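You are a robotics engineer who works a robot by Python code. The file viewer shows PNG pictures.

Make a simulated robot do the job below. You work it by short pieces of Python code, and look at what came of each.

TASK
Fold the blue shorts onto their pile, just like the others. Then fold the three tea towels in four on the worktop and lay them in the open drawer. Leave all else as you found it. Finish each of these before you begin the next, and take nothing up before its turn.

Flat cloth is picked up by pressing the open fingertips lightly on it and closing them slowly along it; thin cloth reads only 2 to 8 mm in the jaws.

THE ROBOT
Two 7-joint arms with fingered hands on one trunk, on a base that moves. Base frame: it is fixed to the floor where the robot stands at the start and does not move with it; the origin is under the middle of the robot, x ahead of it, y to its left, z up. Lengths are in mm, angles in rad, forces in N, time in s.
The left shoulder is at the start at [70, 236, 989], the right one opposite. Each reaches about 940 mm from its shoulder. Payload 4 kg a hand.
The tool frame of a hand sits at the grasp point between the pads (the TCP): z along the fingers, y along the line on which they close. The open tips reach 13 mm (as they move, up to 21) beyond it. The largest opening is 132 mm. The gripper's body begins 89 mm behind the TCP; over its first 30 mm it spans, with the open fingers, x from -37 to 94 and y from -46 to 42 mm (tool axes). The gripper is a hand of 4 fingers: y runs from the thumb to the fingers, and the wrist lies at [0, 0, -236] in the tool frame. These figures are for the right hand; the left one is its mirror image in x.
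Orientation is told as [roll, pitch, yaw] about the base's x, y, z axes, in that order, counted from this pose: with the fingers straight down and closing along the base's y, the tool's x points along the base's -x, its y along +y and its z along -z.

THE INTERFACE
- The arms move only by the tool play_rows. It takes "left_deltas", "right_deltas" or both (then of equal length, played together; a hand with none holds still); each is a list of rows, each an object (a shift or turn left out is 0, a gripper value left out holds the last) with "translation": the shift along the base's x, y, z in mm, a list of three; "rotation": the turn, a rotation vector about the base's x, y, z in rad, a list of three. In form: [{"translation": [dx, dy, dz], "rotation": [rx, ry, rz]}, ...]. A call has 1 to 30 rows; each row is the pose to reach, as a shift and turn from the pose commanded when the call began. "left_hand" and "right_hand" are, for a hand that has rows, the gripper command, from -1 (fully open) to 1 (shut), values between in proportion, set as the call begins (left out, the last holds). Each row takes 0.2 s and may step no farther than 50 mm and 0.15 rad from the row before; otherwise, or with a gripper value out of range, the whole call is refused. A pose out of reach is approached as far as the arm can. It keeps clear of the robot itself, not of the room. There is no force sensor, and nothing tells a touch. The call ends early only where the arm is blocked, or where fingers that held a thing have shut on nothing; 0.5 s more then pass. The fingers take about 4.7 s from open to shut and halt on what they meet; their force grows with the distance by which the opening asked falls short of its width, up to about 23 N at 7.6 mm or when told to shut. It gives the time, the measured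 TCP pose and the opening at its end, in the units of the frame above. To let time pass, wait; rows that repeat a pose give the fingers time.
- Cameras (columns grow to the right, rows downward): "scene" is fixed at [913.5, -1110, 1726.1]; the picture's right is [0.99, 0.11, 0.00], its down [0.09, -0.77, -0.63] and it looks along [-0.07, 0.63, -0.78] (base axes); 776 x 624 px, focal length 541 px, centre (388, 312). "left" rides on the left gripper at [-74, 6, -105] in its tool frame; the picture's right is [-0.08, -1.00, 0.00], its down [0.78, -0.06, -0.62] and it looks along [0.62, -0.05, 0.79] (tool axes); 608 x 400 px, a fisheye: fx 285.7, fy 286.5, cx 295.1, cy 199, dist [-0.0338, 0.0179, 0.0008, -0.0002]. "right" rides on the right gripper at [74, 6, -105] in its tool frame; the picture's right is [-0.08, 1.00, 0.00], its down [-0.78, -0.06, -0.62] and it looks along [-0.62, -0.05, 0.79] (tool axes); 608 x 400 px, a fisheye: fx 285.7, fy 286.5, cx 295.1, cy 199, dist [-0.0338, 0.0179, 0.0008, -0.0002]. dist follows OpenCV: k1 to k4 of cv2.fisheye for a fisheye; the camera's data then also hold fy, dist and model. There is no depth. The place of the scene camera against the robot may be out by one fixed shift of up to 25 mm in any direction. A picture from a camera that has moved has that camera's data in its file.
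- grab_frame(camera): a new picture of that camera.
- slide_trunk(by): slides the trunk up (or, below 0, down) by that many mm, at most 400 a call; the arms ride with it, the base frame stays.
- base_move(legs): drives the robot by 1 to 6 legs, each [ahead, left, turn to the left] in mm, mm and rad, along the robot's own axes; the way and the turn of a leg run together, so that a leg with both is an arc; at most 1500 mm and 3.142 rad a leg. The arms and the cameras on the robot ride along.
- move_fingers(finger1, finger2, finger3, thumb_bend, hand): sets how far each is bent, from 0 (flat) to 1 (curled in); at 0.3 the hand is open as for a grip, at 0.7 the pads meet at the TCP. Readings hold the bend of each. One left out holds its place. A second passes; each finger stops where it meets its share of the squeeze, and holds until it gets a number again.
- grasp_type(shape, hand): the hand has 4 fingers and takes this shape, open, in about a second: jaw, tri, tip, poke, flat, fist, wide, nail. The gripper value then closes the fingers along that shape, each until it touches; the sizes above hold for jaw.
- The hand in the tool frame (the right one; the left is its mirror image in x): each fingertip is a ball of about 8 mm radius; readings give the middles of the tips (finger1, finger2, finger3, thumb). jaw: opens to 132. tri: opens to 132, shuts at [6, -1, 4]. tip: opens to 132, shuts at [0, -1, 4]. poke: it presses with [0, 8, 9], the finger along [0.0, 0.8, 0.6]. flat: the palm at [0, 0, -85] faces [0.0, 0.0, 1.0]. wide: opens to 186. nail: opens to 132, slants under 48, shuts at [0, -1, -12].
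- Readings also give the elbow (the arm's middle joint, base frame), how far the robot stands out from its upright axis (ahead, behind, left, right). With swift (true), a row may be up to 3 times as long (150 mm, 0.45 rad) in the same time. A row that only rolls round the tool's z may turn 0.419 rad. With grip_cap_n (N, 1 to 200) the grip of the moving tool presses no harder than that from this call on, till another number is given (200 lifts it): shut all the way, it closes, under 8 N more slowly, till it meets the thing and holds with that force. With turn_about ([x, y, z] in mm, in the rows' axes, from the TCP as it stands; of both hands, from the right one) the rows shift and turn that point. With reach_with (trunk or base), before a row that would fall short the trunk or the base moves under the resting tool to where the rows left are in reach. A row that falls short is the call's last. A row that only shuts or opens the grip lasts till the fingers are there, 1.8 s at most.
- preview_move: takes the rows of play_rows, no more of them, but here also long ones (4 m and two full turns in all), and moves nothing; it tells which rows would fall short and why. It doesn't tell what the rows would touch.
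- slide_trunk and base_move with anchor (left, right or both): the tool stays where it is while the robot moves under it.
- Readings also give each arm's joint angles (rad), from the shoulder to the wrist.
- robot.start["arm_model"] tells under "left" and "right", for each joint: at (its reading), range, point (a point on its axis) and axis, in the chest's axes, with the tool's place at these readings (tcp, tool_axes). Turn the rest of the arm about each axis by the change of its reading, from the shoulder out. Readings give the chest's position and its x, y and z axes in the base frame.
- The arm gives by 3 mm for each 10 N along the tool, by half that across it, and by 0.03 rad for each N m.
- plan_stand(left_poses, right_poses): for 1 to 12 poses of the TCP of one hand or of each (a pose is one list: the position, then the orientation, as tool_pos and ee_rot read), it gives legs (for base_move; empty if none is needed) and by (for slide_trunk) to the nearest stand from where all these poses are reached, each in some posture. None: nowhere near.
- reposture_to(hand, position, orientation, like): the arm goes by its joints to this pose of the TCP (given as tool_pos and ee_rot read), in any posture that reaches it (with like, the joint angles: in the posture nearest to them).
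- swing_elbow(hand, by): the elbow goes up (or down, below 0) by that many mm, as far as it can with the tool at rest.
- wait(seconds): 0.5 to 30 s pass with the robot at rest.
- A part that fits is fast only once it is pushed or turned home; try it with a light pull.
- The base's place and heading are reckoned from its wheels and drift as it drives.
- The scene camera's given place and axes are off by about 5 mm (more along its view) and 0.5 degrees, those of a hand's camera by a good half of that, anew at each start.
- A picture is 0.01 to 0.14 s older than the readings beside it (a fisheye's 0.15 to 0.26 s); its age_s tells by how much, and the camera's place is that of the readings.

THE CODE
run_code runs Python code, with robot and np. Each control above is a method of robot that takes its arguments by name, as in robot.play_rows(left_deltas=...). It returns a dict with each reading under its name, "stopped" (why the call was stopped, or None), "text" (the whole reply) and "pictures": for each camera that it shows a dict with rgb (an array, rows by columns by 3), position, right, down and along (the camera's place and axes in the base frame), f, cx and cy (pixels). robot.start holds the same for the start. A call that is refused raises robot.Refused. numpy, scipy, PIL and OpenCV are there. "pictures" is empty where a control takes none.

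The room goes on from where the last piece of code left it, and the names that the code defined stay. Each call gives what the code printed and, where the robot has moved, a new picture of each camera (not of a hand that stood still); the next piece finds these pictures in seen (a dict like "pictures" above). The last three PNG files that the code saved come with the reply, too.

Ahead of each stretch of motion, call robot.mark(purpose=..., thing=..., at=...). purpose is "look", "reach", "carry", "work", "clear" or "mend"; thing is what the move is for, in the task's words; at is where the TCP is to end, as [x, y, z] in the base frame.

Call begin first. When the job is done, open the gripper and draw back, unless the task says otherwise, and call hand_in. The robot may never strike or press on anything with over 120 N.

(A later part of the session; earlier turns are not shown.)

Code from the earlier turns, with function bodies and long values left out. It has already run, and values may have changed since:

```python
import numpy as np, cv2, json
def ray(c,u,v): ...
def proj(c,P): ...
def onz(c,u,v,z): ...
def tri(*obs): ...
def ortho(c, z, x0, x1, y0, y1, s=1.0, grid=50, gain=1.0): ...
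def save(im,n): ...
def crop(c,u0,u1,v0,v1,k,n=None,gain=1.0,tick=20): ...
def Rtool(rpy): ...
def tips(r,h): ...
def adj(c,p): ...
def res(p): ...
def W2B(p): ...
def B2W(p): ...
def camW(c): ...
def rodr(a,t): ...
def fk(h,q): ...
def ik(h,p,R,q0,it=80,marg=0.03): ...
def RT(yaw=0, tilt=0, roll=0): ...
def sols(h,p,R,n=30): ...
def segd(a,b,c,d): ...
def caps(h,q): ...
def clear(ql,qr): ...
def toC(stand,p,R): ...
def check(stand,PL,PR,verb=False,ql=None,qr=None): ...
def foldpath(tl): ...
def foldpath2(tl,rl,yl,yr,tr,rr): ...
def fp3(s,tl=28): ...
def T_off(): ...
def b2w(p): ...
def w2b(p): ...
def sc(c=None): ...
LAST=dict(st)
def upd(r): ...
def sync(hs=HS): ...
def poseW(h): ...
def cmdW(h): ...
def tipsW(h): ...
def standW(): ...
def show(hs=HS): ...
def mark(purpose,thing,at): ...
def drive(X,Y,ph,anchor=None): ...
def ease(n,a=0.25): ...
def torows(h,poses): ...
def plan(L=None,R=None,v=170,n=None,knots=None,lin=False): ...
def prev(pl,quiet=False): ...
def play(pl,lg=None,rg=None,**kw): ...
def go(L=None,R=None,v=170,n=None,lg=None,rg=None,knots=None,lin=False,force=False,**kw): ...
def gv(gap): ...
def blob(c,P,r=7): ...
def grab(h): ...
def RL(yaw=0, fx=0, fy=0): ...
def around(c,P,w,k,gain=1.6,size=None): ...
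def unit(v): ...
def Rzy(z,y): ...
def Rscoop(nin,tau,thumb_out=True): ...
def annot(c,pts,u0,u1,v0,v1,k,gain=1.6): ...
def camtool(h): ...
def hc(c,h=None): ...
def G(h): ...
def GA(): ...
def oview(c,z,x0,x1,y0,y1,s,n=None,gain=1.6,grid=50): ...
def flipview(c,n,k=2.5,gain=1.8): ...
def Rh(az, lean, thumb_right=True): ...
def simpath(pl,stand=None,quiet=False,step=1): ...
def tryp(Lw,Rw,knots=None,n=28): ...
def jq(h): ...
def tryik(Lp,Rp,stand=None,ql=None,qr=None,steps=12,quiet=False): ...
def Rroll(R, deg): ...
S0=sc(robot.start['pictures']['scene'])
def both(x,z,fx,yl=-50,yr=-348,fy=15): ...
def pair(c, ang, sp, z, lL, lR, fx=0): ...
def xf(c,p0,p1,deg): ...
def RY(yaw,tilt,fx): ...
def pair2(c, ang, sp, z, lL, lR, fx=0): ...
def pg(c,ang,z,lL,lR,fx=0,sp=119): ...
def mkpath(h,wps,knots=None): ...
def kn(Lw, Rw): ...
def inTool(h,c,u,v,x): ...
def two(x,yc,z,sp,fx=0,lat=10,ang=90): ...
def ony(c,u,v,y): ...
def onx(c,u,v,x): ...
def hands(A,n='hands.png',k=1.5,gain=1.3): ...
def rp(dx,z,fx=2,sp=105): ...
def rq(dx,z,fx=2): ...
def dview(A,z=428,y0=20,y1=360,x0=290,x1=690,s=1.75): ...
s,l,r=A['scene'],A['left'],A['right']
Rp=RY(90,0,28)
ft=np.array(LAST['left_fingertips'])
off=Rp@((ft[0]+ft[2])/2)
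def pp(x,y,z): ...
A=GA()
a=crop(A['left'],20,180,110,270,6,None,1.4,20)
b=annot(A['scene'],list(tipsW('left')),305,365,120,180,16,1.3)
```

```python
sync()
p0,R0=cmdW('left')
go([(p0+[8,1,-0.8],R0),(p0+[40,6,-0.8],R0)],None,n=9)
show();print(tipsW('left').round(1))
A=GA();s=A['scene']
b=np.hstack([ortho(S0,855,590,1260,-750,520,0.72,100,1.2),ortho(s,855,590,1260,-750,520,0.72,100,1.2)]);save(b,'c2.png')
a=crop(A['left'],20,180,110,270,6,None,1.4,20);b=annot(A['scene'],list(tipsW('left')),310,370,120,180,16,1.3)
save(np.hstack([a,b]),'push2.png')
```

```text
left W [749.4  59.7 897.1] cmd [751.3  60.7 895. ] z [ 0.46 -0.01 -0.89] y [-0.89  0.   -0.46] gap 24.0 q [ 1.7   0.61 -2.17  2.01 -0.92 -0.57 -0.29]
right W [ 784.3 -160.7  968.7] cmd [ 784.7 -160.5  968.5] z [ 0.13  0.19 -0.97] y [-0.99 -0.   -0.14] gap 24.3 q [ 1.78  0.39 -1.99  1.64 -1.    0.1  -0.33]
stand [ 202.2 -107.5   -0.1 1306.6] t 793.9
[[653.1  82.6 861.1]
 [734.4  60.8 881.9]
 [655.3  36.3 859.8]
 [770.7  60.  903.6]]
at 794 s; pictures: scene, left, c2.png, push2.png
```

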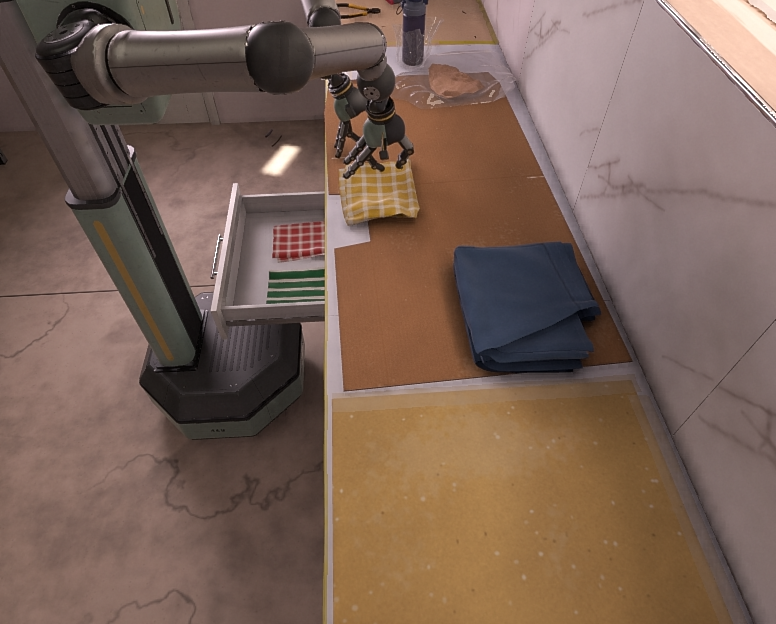

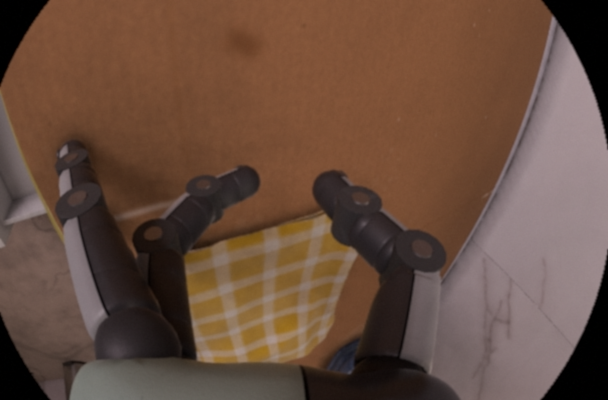

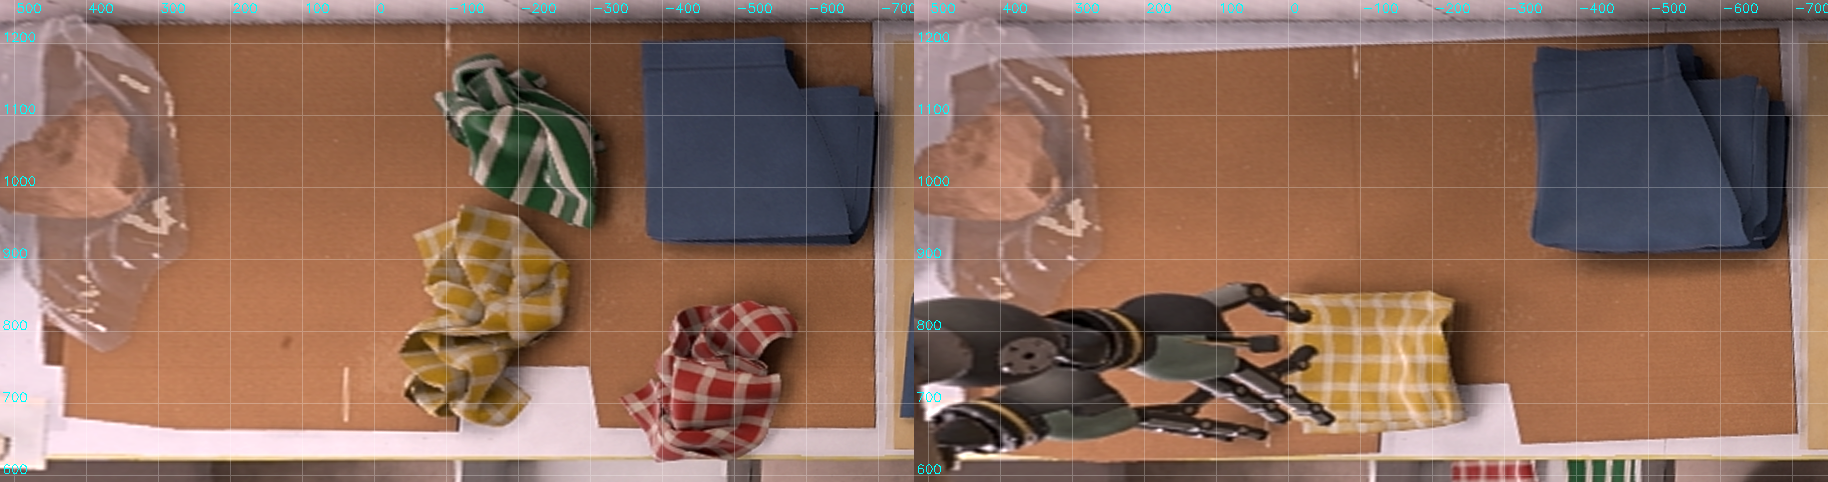

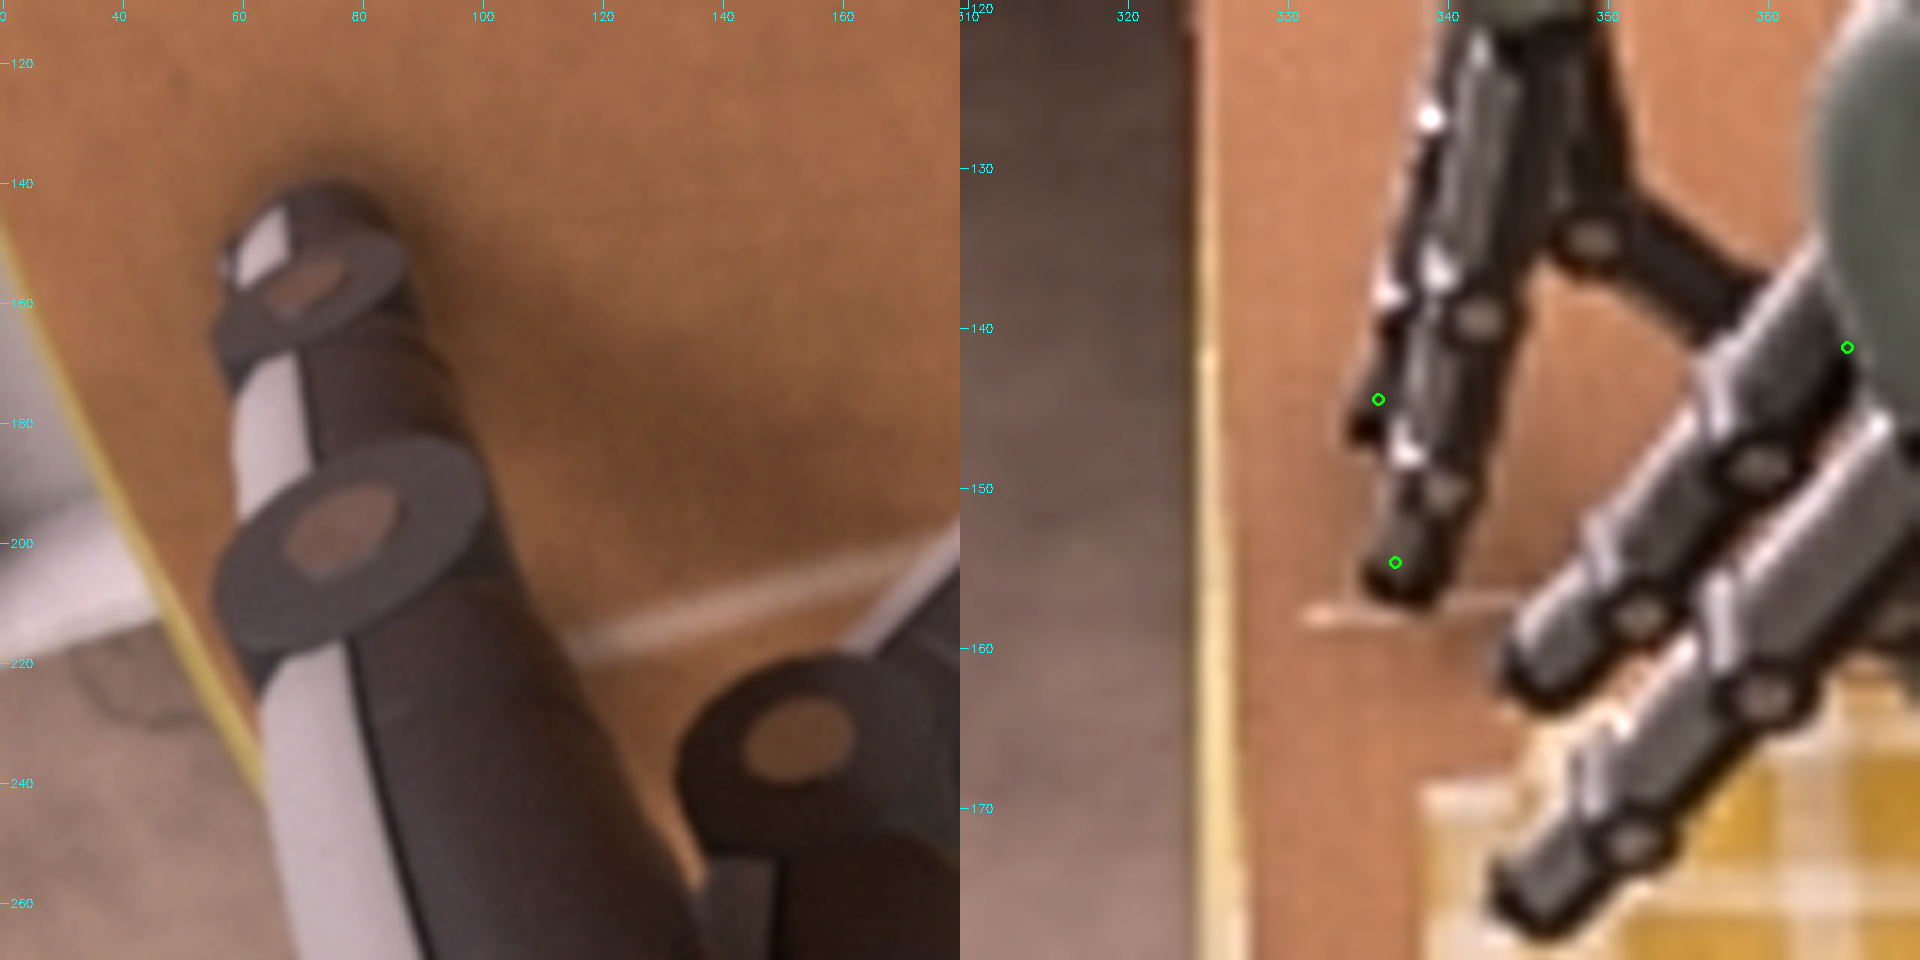

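```python
p0,R0=cmdW('left')
go([(p0+[4,0.5,-5],R0),(p0+[24,4,-5],R0)],None,n=7)
show();print(tipsW('left').round(1),LAST['left_fingertips'],LAST['left_bend'])
A=GA();s=A['scene']
b=np.hstack([ortho(S0,855,590,1260,-750,520,0.72,100,1.2),ortho(s,855,590,1260,-750,520,0.72,100,1.2)]);save(b,'c3.png')
a=crop(A['left'],0,160,110,270,6,None,1.4,20);b=annot(A['scene'],list(tipsW('left')),315,375,120,180,16,1.3)
save(np.hstack([a,b]),'push3.png')
```

```text
left W [774.4  63.9 893.4] cmd [775.3  64.7 890. ] z [ 0.45 -0.   -0.89] y [-0.89 -0.   -0.45] gap 24.0 q [ 1.7   0.6  -2.18  1.92 -0.88 -0.51 -0.34]
right W [ 784.3 -160.8  968.6] cmd [ 784.7 -160.5  968.5] z [ 0.13  0.19 -0.97] y [-0.99 -0.   -0.14] gap 24.3 q [ 1.78  0.39 -1.99  1.64 -1.    0.1  -0.33]
stand [ 202.2 -107.5   -0.1 1306.6] t 795.8
[[671.2  86.6 860.8]
 [759.3  64.9 878.3]
 [669.8  40.3 861. ]
 [795.8  64.2 899.8]] [[-23.1, 106.8, -17.3], [-1.1, 20.3, 6.7], [23.2, 108.1, -18.0], [-0.3, -21.9, 3.9]] [0.0, 0.63, 0.0, 0.62]
at 796 s; pictures: scene, left, c3.png, push3.png
```

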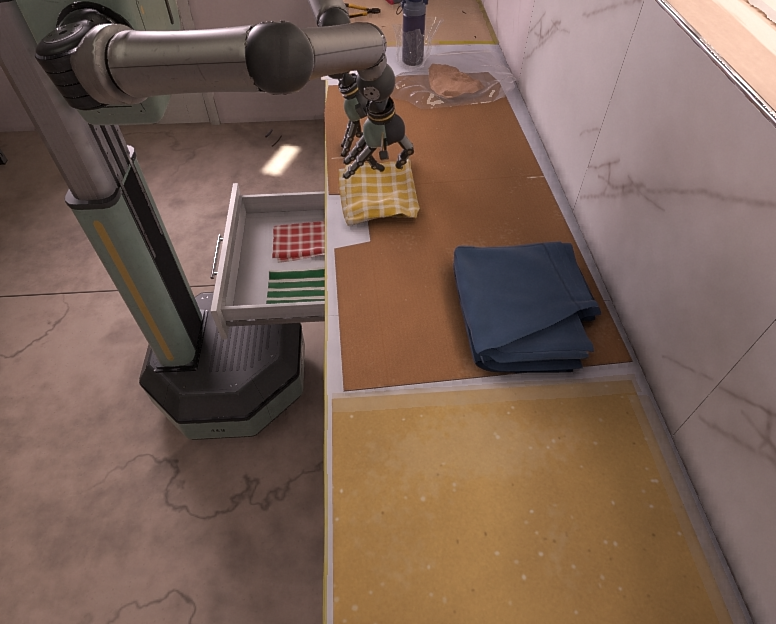

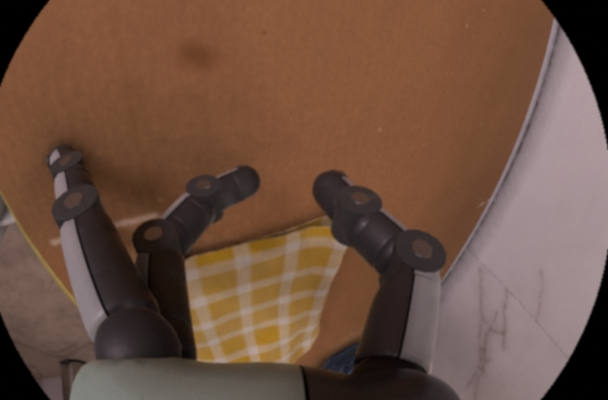

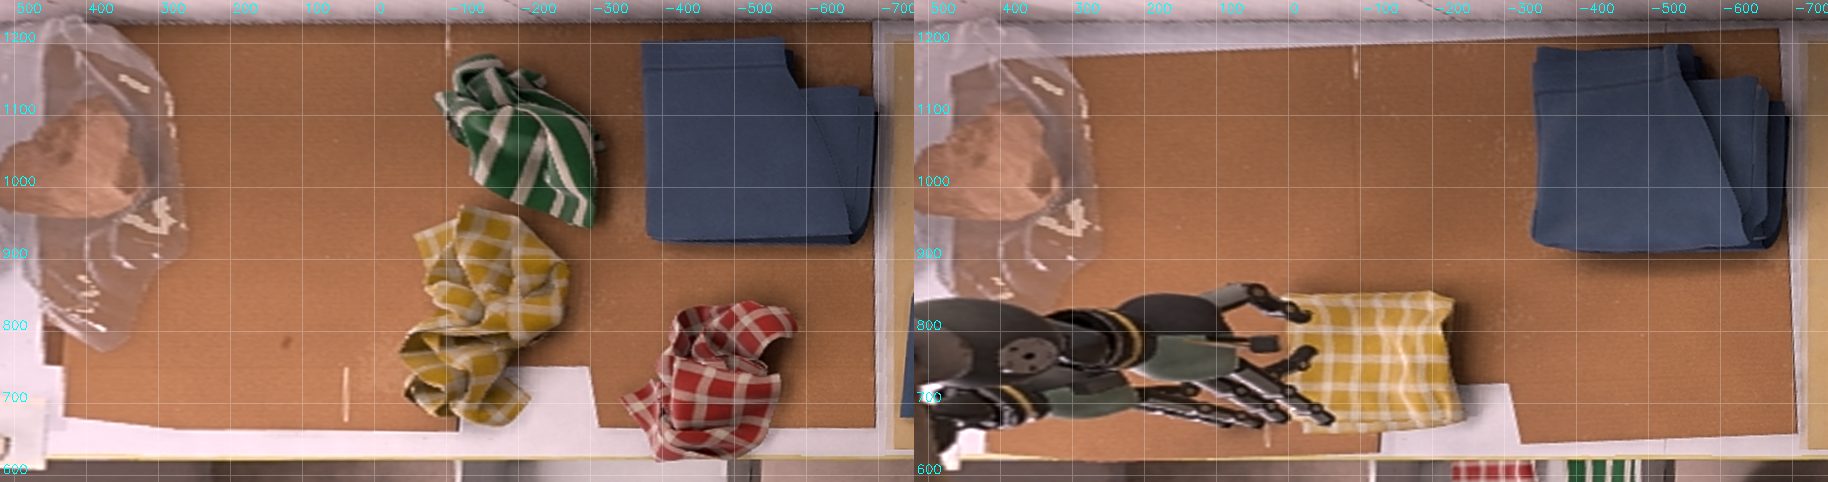

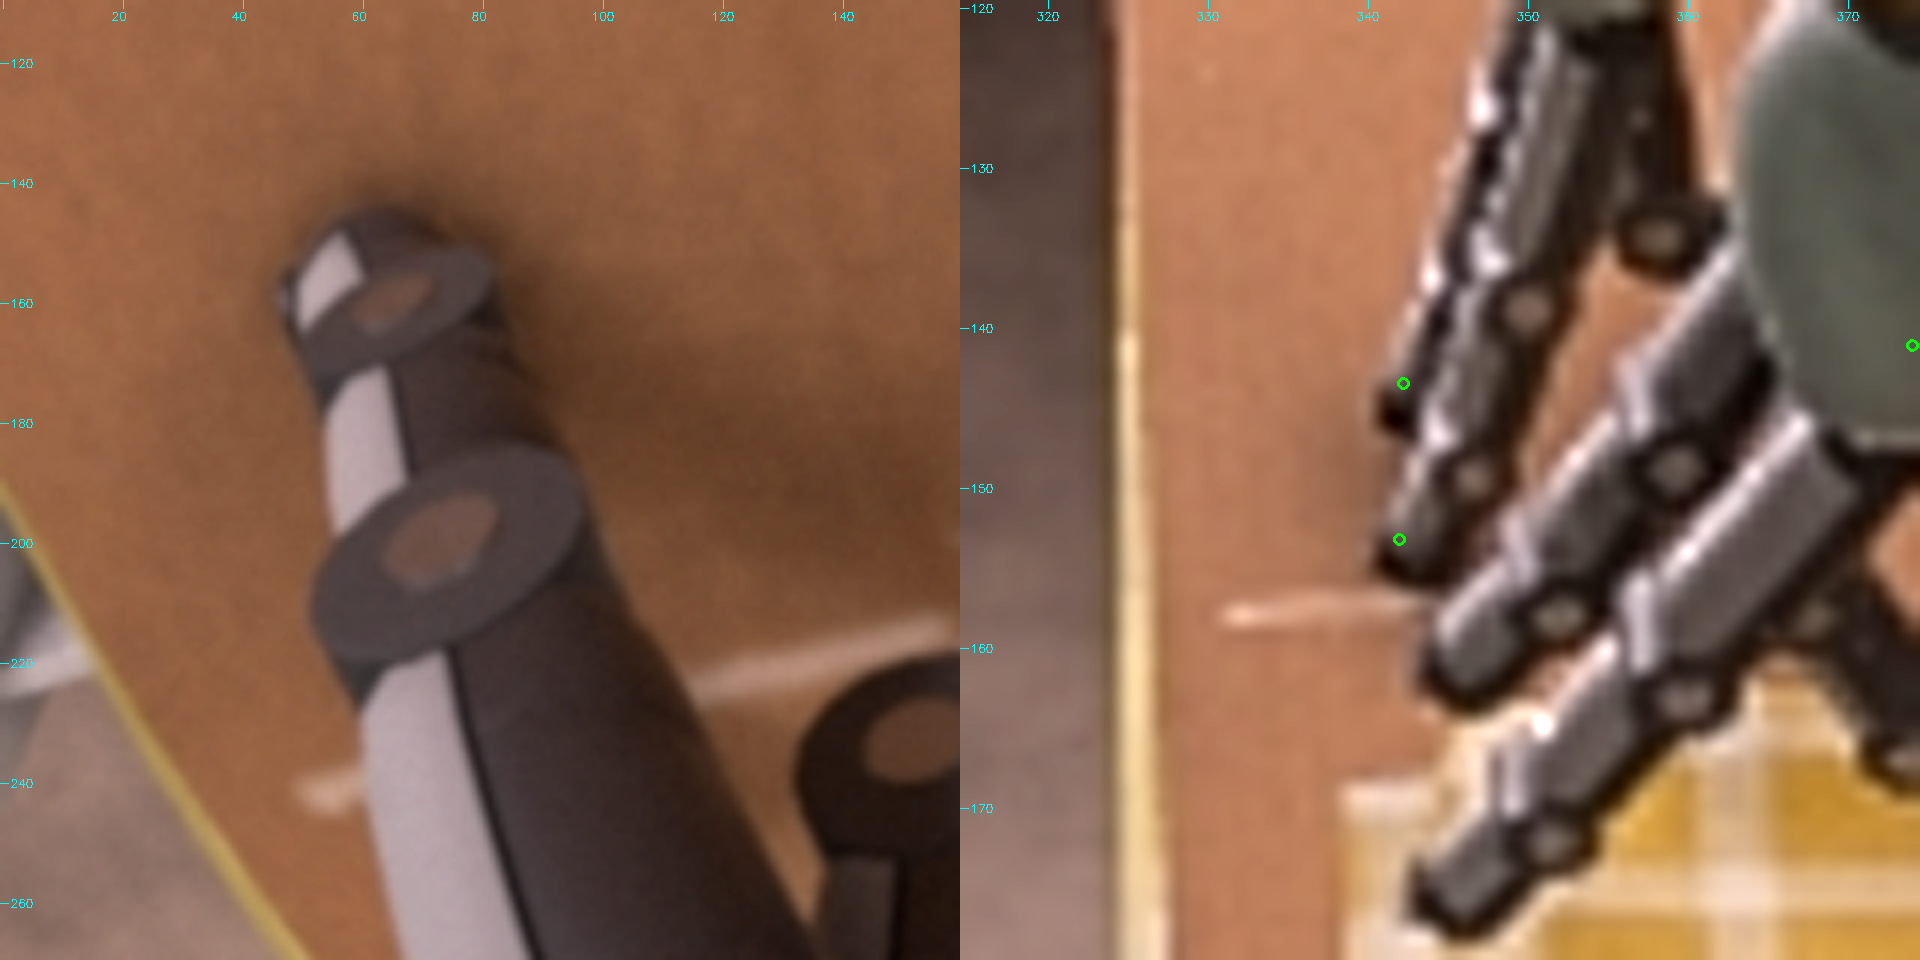

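```python
Rq=RT(10,12)
p0,R0=cmdW('left')
W=[(p0+[-2,0,22],R0),(np.array([690,110,935.]),RY(50,0,18)),(np.array([612,140,895.]),Rq),(np.array([606,140,860.]),Rq)]
ok=tryp(W,None,n=20)
ok2=tryp(W+[(np.array([660,145,860.]),Rq)],None,n=20)
print(onz(A['scene'],324.3,135,855))
```

```text
n 20 every row is in reach
n 20 every row is in reach
[620.76288211 141.18188988 855.        ]
at 796 s; pictures: scene
```

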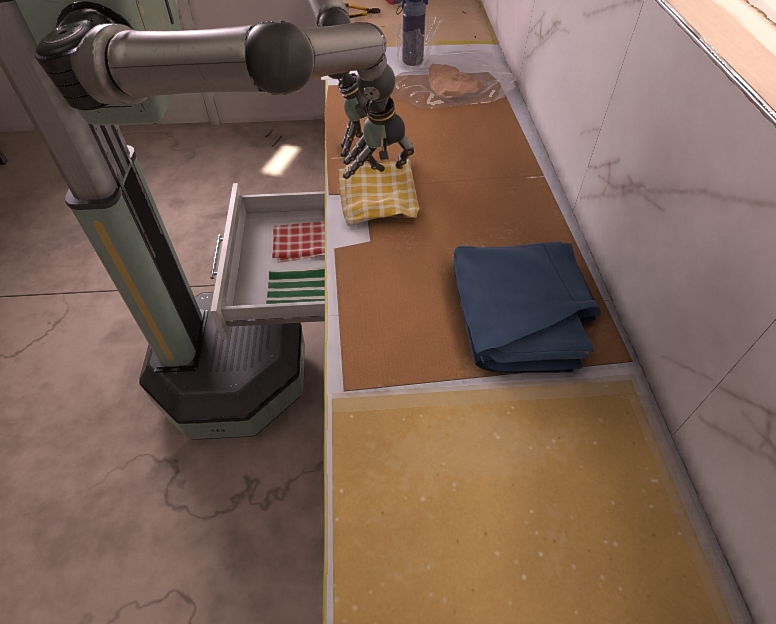

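```python
Rq=RT(2,12)
W=[(p0+[-2,0,24],R0),(np.array([690,110,935.]),RY(45,0,18)),(np.array([610,140,895.]),Rq),(np.array([606,140,860.]),Rq)]
mark('mend','cardboard sheet',[655,145,860])
go(W,None,v=190,lg=1)
show();print(tipsW('left').round(1))
A=GA()
a=crop(A['left'],200,360,110,270,6,None,1.4,20);b=annot(A['scene'],list(tipsW('left')),295,355,100,160,16,1.3)
save(np.hstack([a,b]),'push4.png')
```

```text
left W [606.3 140.3 860.7] cmd [606. 140. 860.] z [ 0.21  0.   -0.98] y [-0.04  1.   -0.  ] gap 0.0 q [ 1.61  0.93 -2.17  2.25 -1.03 -0.52 -1.9 ]
right W [ 784.9 -160.4  968.4] cmd [ 784.7 -160.5  968.5] z [ 0.13  0.19 -0.97] y [-0.99 -0.   -0.14] gap 24.3 q [ 1.78  0.39 -1.99  1.64 -1.    0.1  -0.33]
stand [ 202.2 -107.5   -0.1 1306.4] t 799.8
[[624.7 231.8 867.9]
 [606.9 144.5 856. ]
 [579.  234.4 861.3]
 [607.4 130.1 857.7]]
at 800 s; pictures: scene, left, push4.png
```

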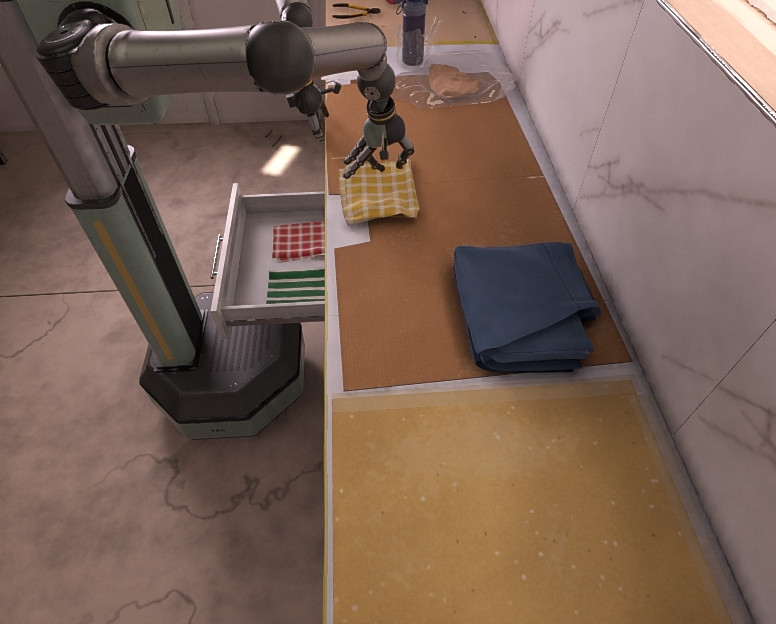

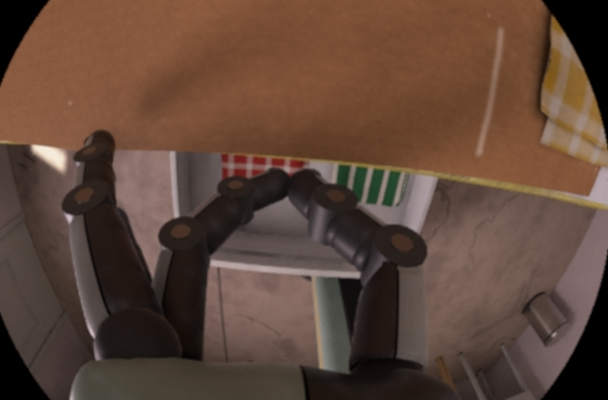

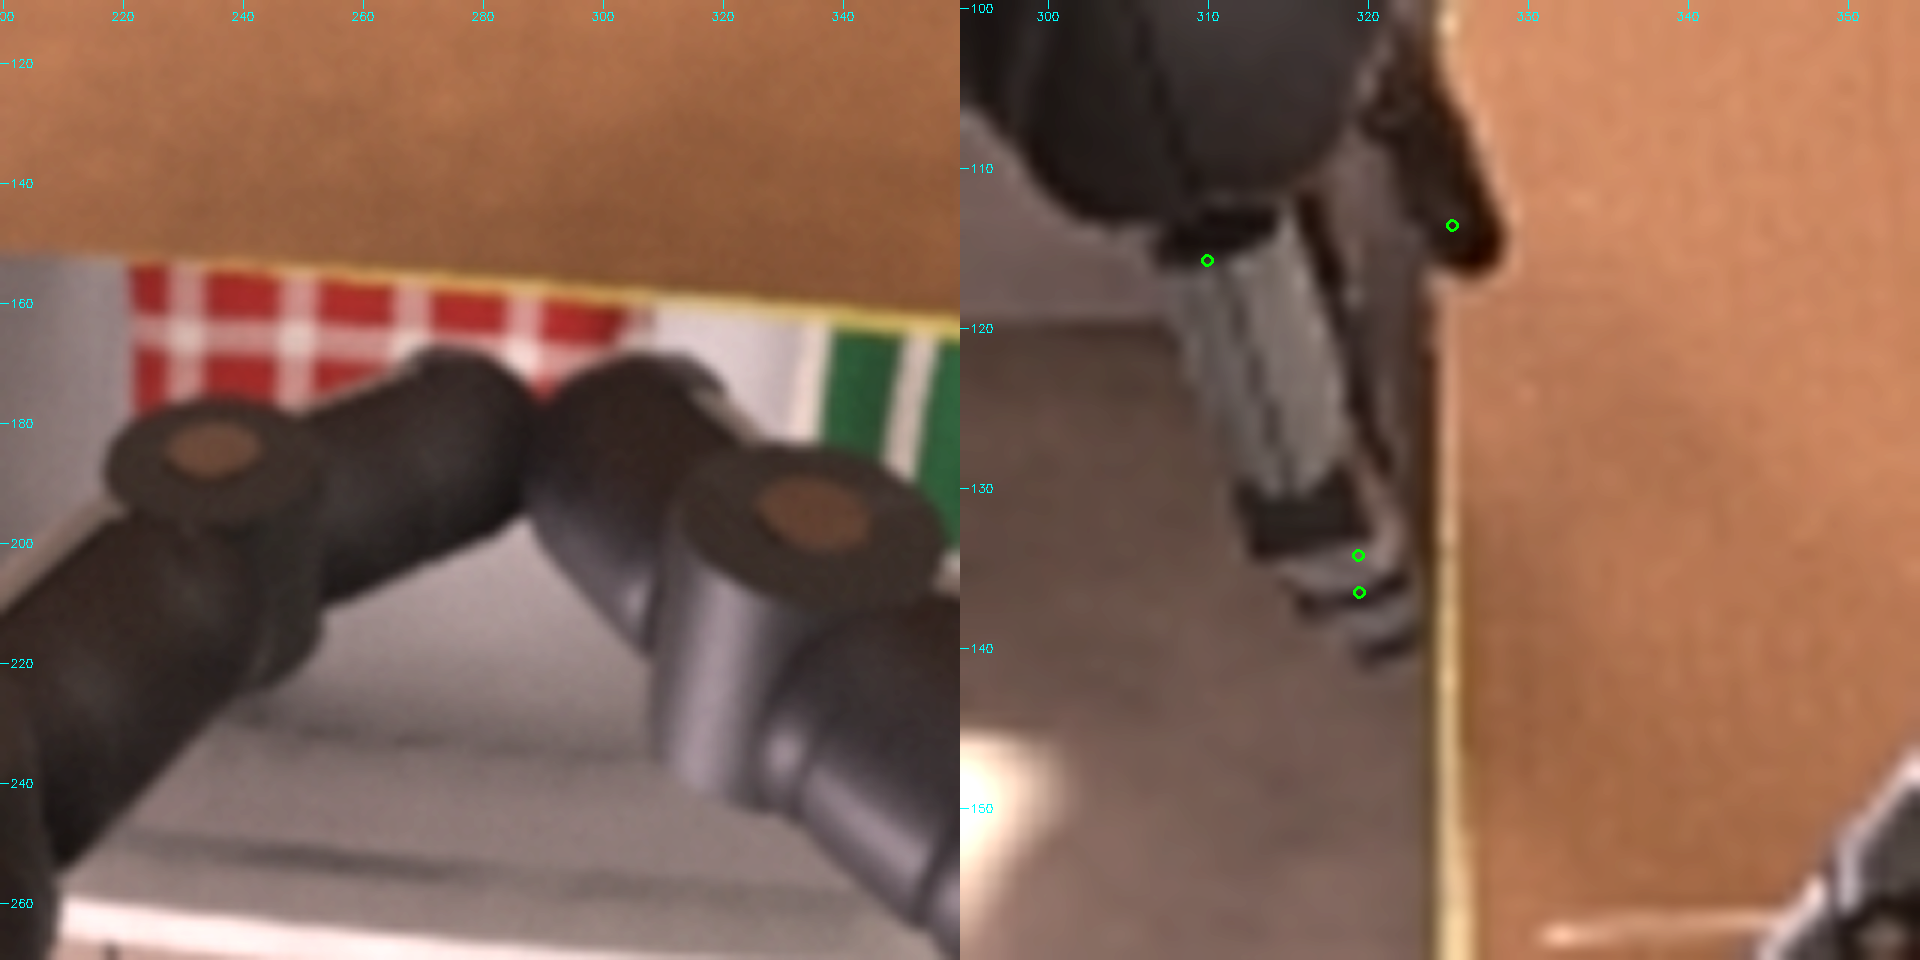

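```python
p0,R0=cmdW('left')
go([(p0+[8,0,-1.8],R0),(p0+[40,4,-1.8],R0)],None,n=9)
show();print(tipsW('left').round(1))
A=GA();s=A['scene']
b=np.hstack([ortho(S0,855,590,1260,-750,520,0.72,100,1.2),ortho(s,855,590,1260,-750,520,0.72,100,1.2)]);save(b,'c5.png')
a=crop(A['left'],200,360,110,270,6,None,1.4,20);b=annot(A['scene'],list(tipsW('left')),305,365,105,165,16,1.3)
save(np.hstack([a,b]),'push5.png')
```

```text
STOPPED stopped in row 9 (left hand): the arm was blocked; the commanded pose is now the measured one
left W [611.9 139.3 858.1] cmd [611.9 139.3 858.1] z [ 0.15  0.01 -0.99] y [-0.    1.    0.01] gap 0.0 q [ 1.61  0.91 -2.14  2.19 -1.05 -0.44 -1.95]
right W [ 784.9 -160.6  968. ] cmd [ 784.7 -160.5  968.5] z [ 0.13  0.19 -0.97] y [-0.99 -0.   -0.14] gap 24.3 q [ 1.78  0.39 -1.99  1.63 -1.    0.1  -0.33]
stand [ 202.3 -107.5   -0.1 1306.2] t 802.6
[[634.3 221.5 861.2]
 [612.6 142.7 853.9]
 [590.  222.9 852.7]
 [611.6 131.7 855.9]]
at 803 s; pictures: scene, left, c5.png, push5.png
```

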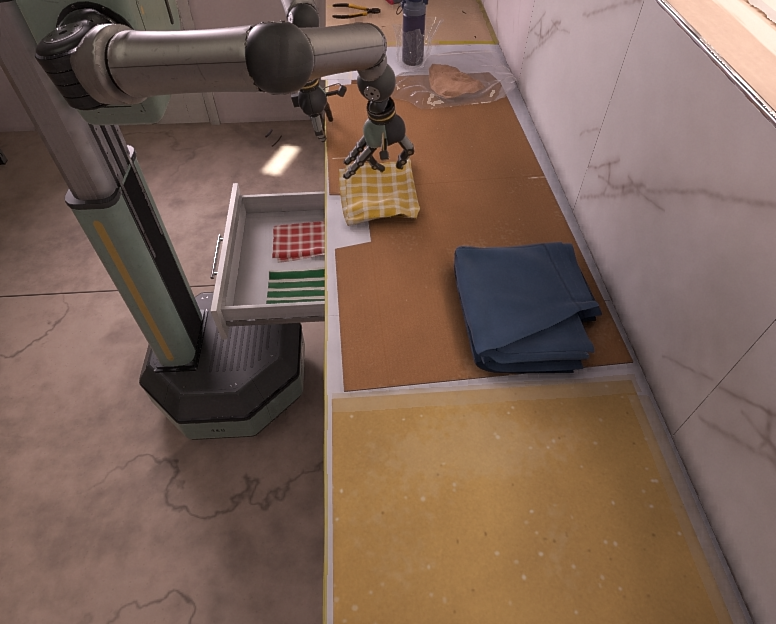

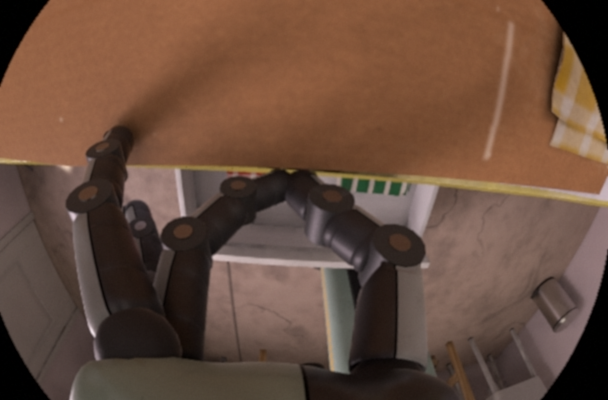

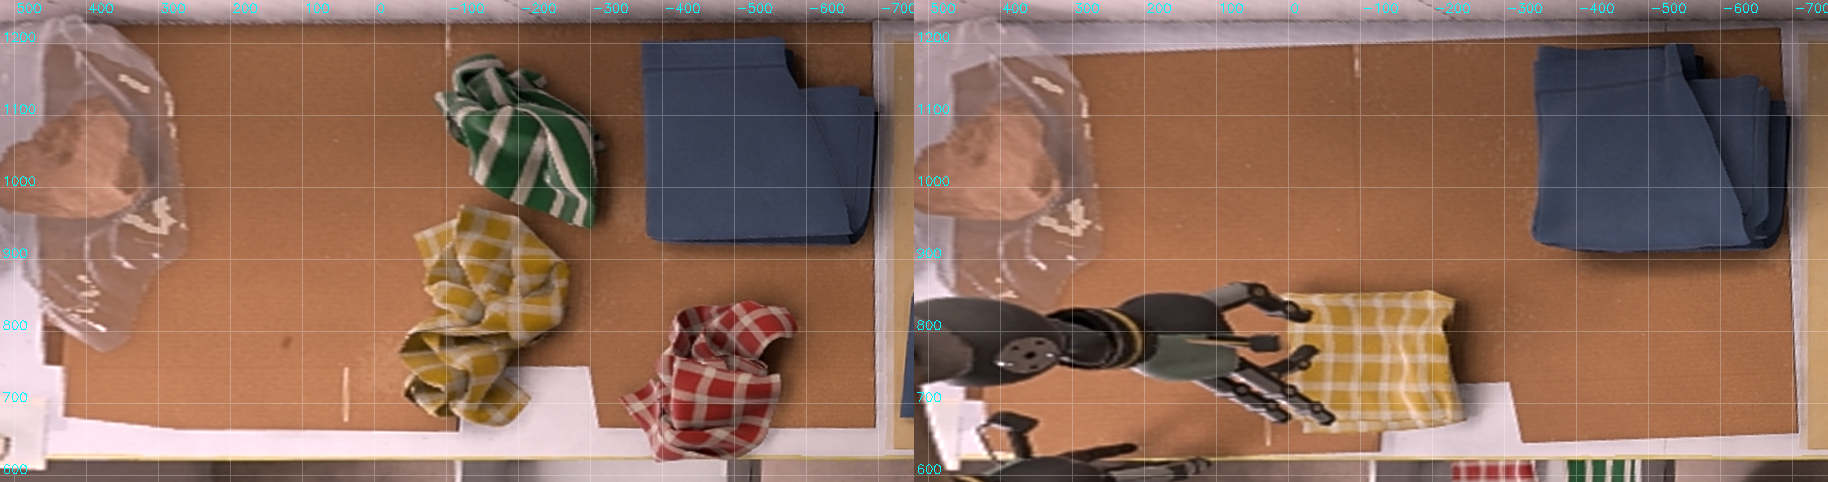

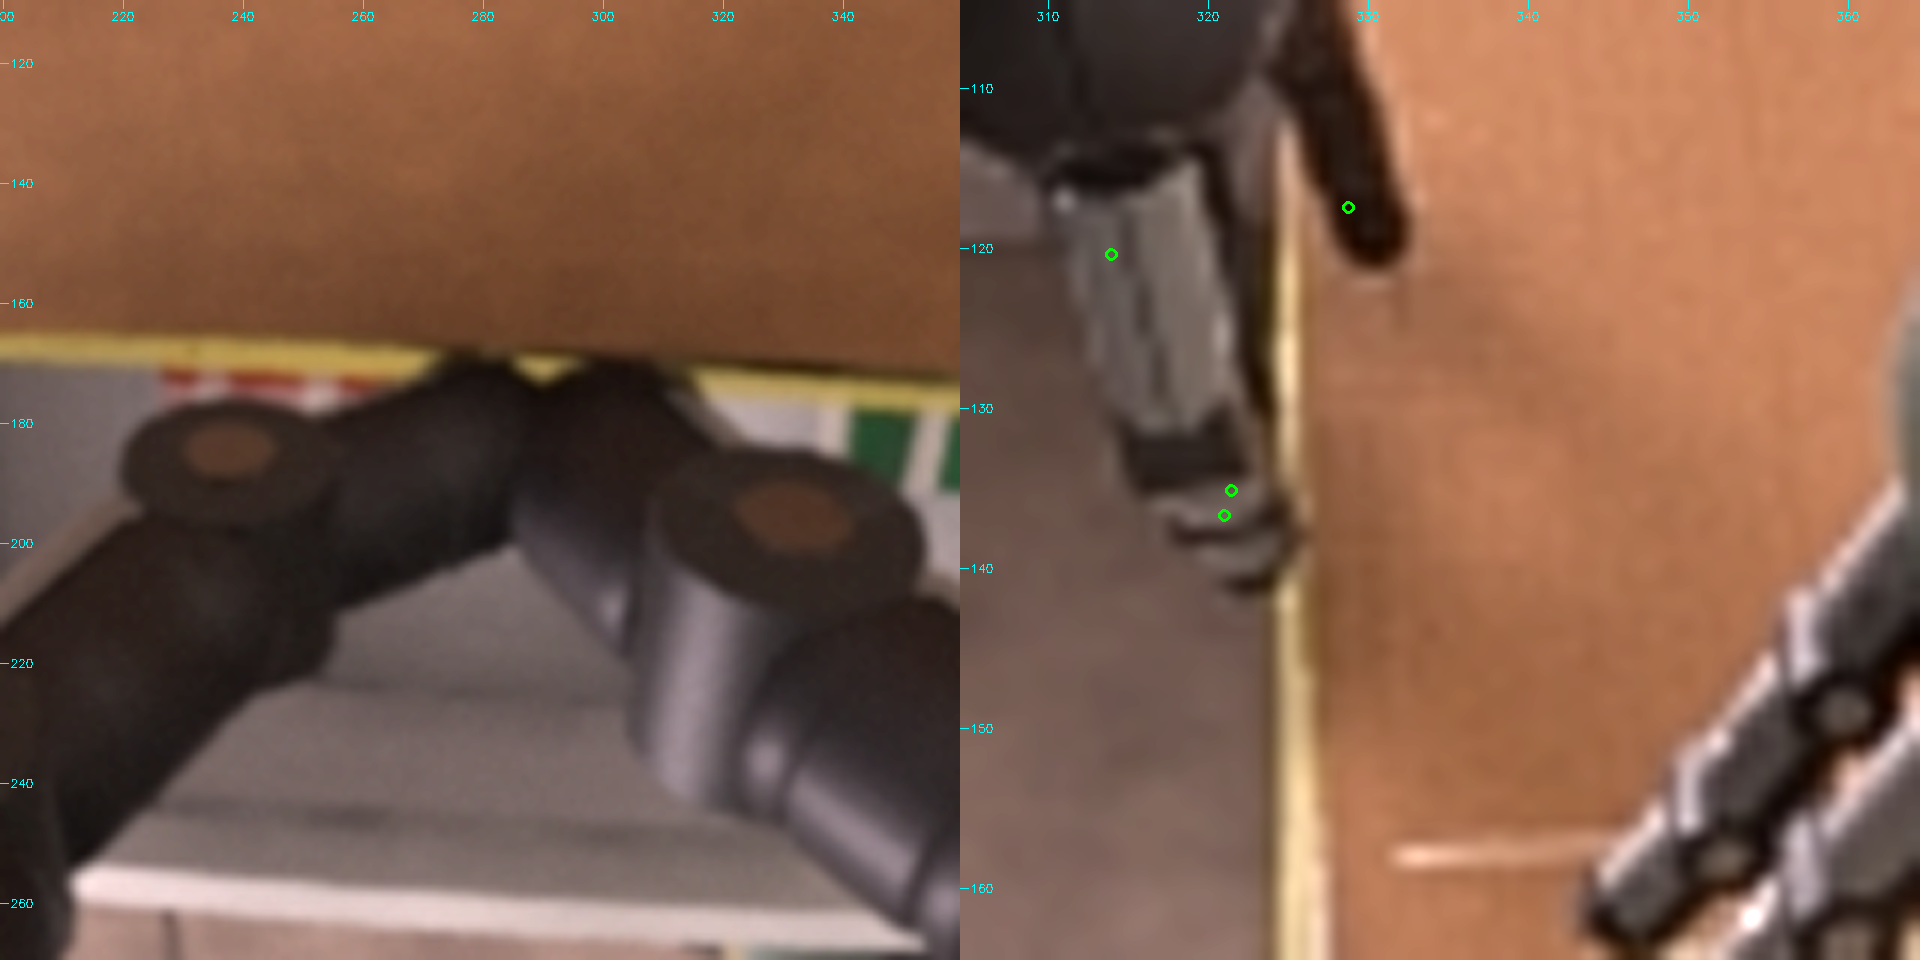

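```python
l=A['left']
print('edges',onz(l,250,170.5,851).round(1),onz(l,250,166.5,855).round(1),'tape',onz(l,487,158,855).round(1),onz(l,510,22,855).round(1))
Rq=RT(2,10,12)
ft=np.array(LAST['left_fingertips']);print((Rq@ft.T).T.round(1))
go([(np.array([608,139,866.]),RT(2,9,4)),(np.array([612,139,876.]),Rq),(np.array([616,139,870.]),Rq)],None,n=7)
for z in (866,863):
    go([(np.array([616,139,z*1.]),Rq)],None,n=2)
    print(z,poseW('left')[0].round(1),tipsW('left').round(1).tolist())
A=GA()
a=crop(A['left'],200,360,110,270,6,None,1.4,20);b=annot(A['scene'],list(tipsW('left')),305,365,105,165,16,1.3)
save(np.hstack([a,b]),'push6.png')
```

```text
edges [618.4 155.5 851. ] [622.2 155.  855. ] tape [639.4  32.6 855. ] [713.5  35.5 855. ]
[[ 19.6  80.5  20.1]
 [  0.7   4.2  -3.4]
 [-24.6  82.3  11.2]
 [  0.   -7.   -3.7]]
866 [615.3 140.2 867.8] [[634.0, 226.0, 889.8], [615.2, 144.2, 864.7], [588.5, 226.9, 883.8], [616.1, 129.9, 865.3]]
863 [615.2 139.2 865. ] [[634.7, 221.8, 884.9], [615.5, 141.7, 862.9], [590.1, 220.8, 877.0], [615.0, 128.8, 864.2]]
at 809 s; pictures: scene, left, push6.png
```

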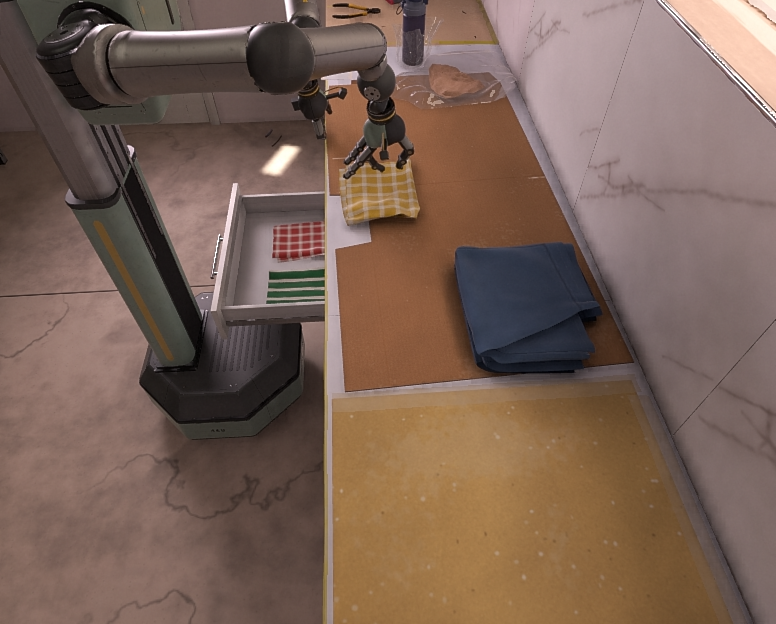

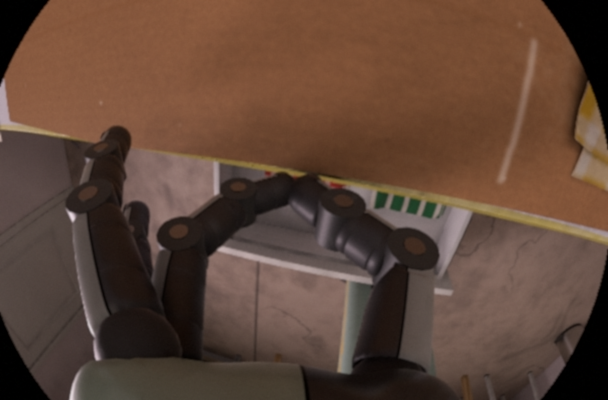

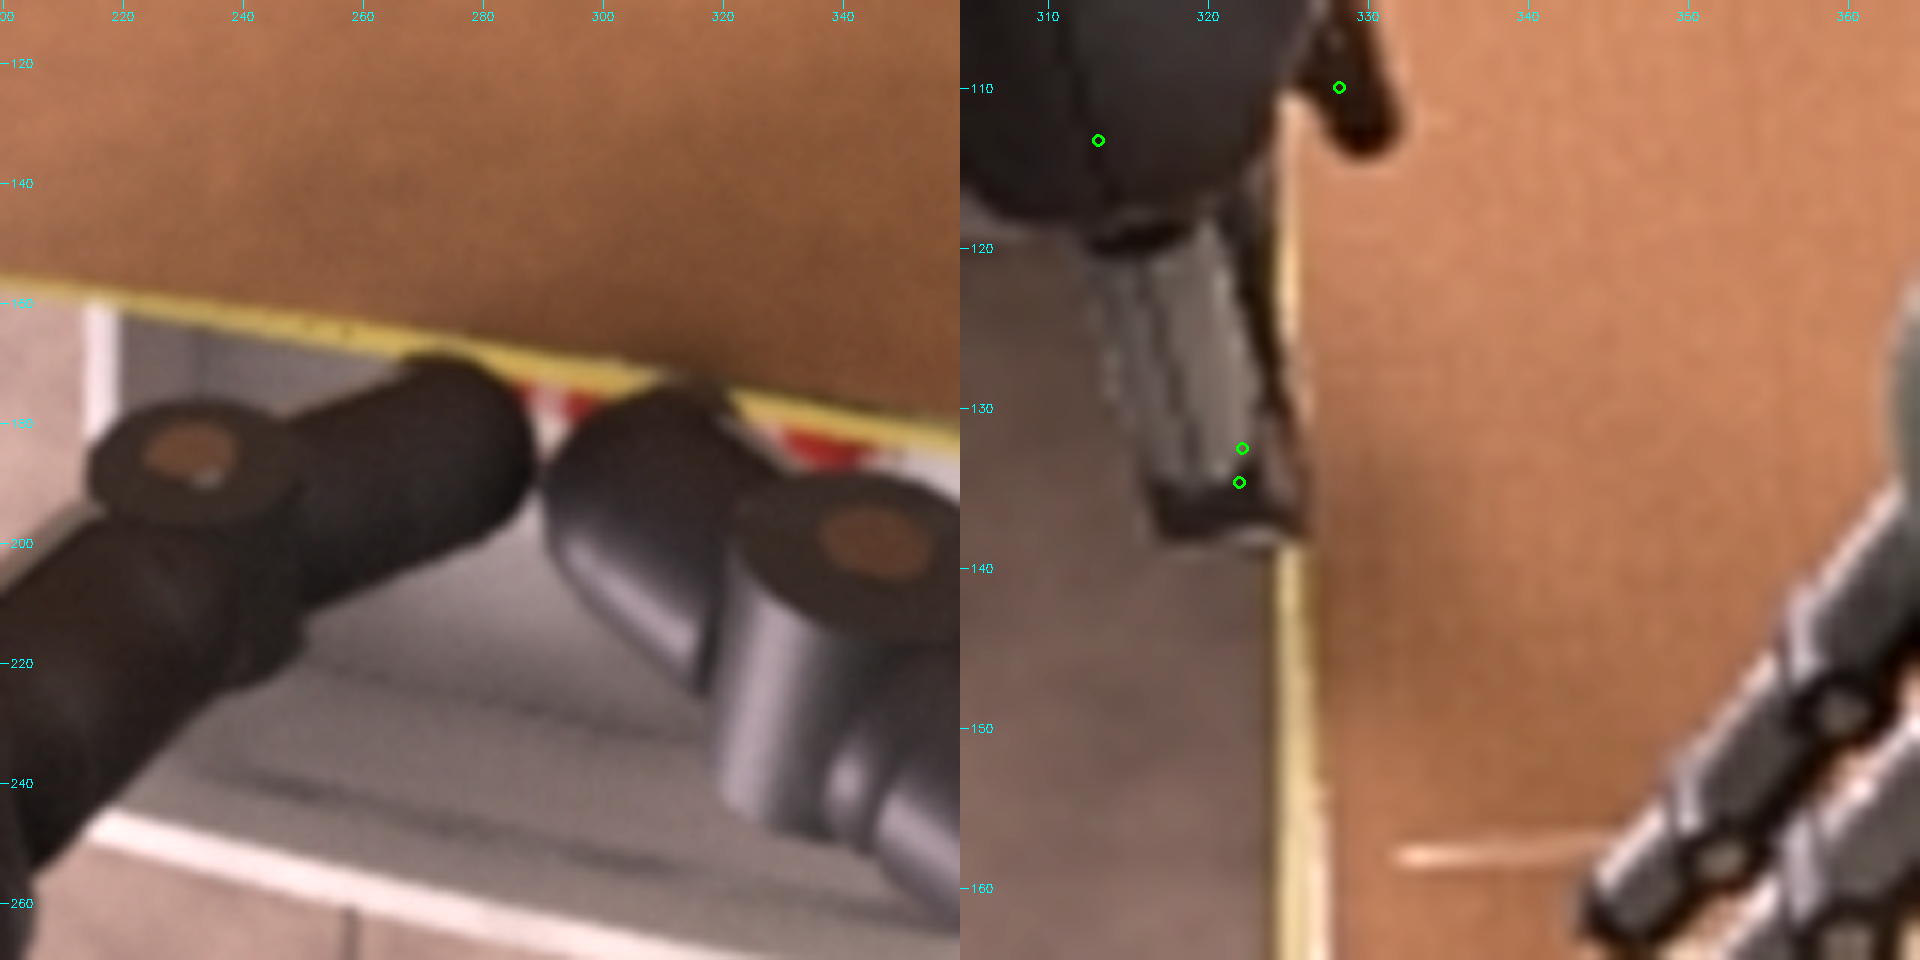

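```python
crop(A['left'],255,345,150,210,16,'nail.png',2.0,10);
```

```text
at 809 s; pictures: nail.png
```

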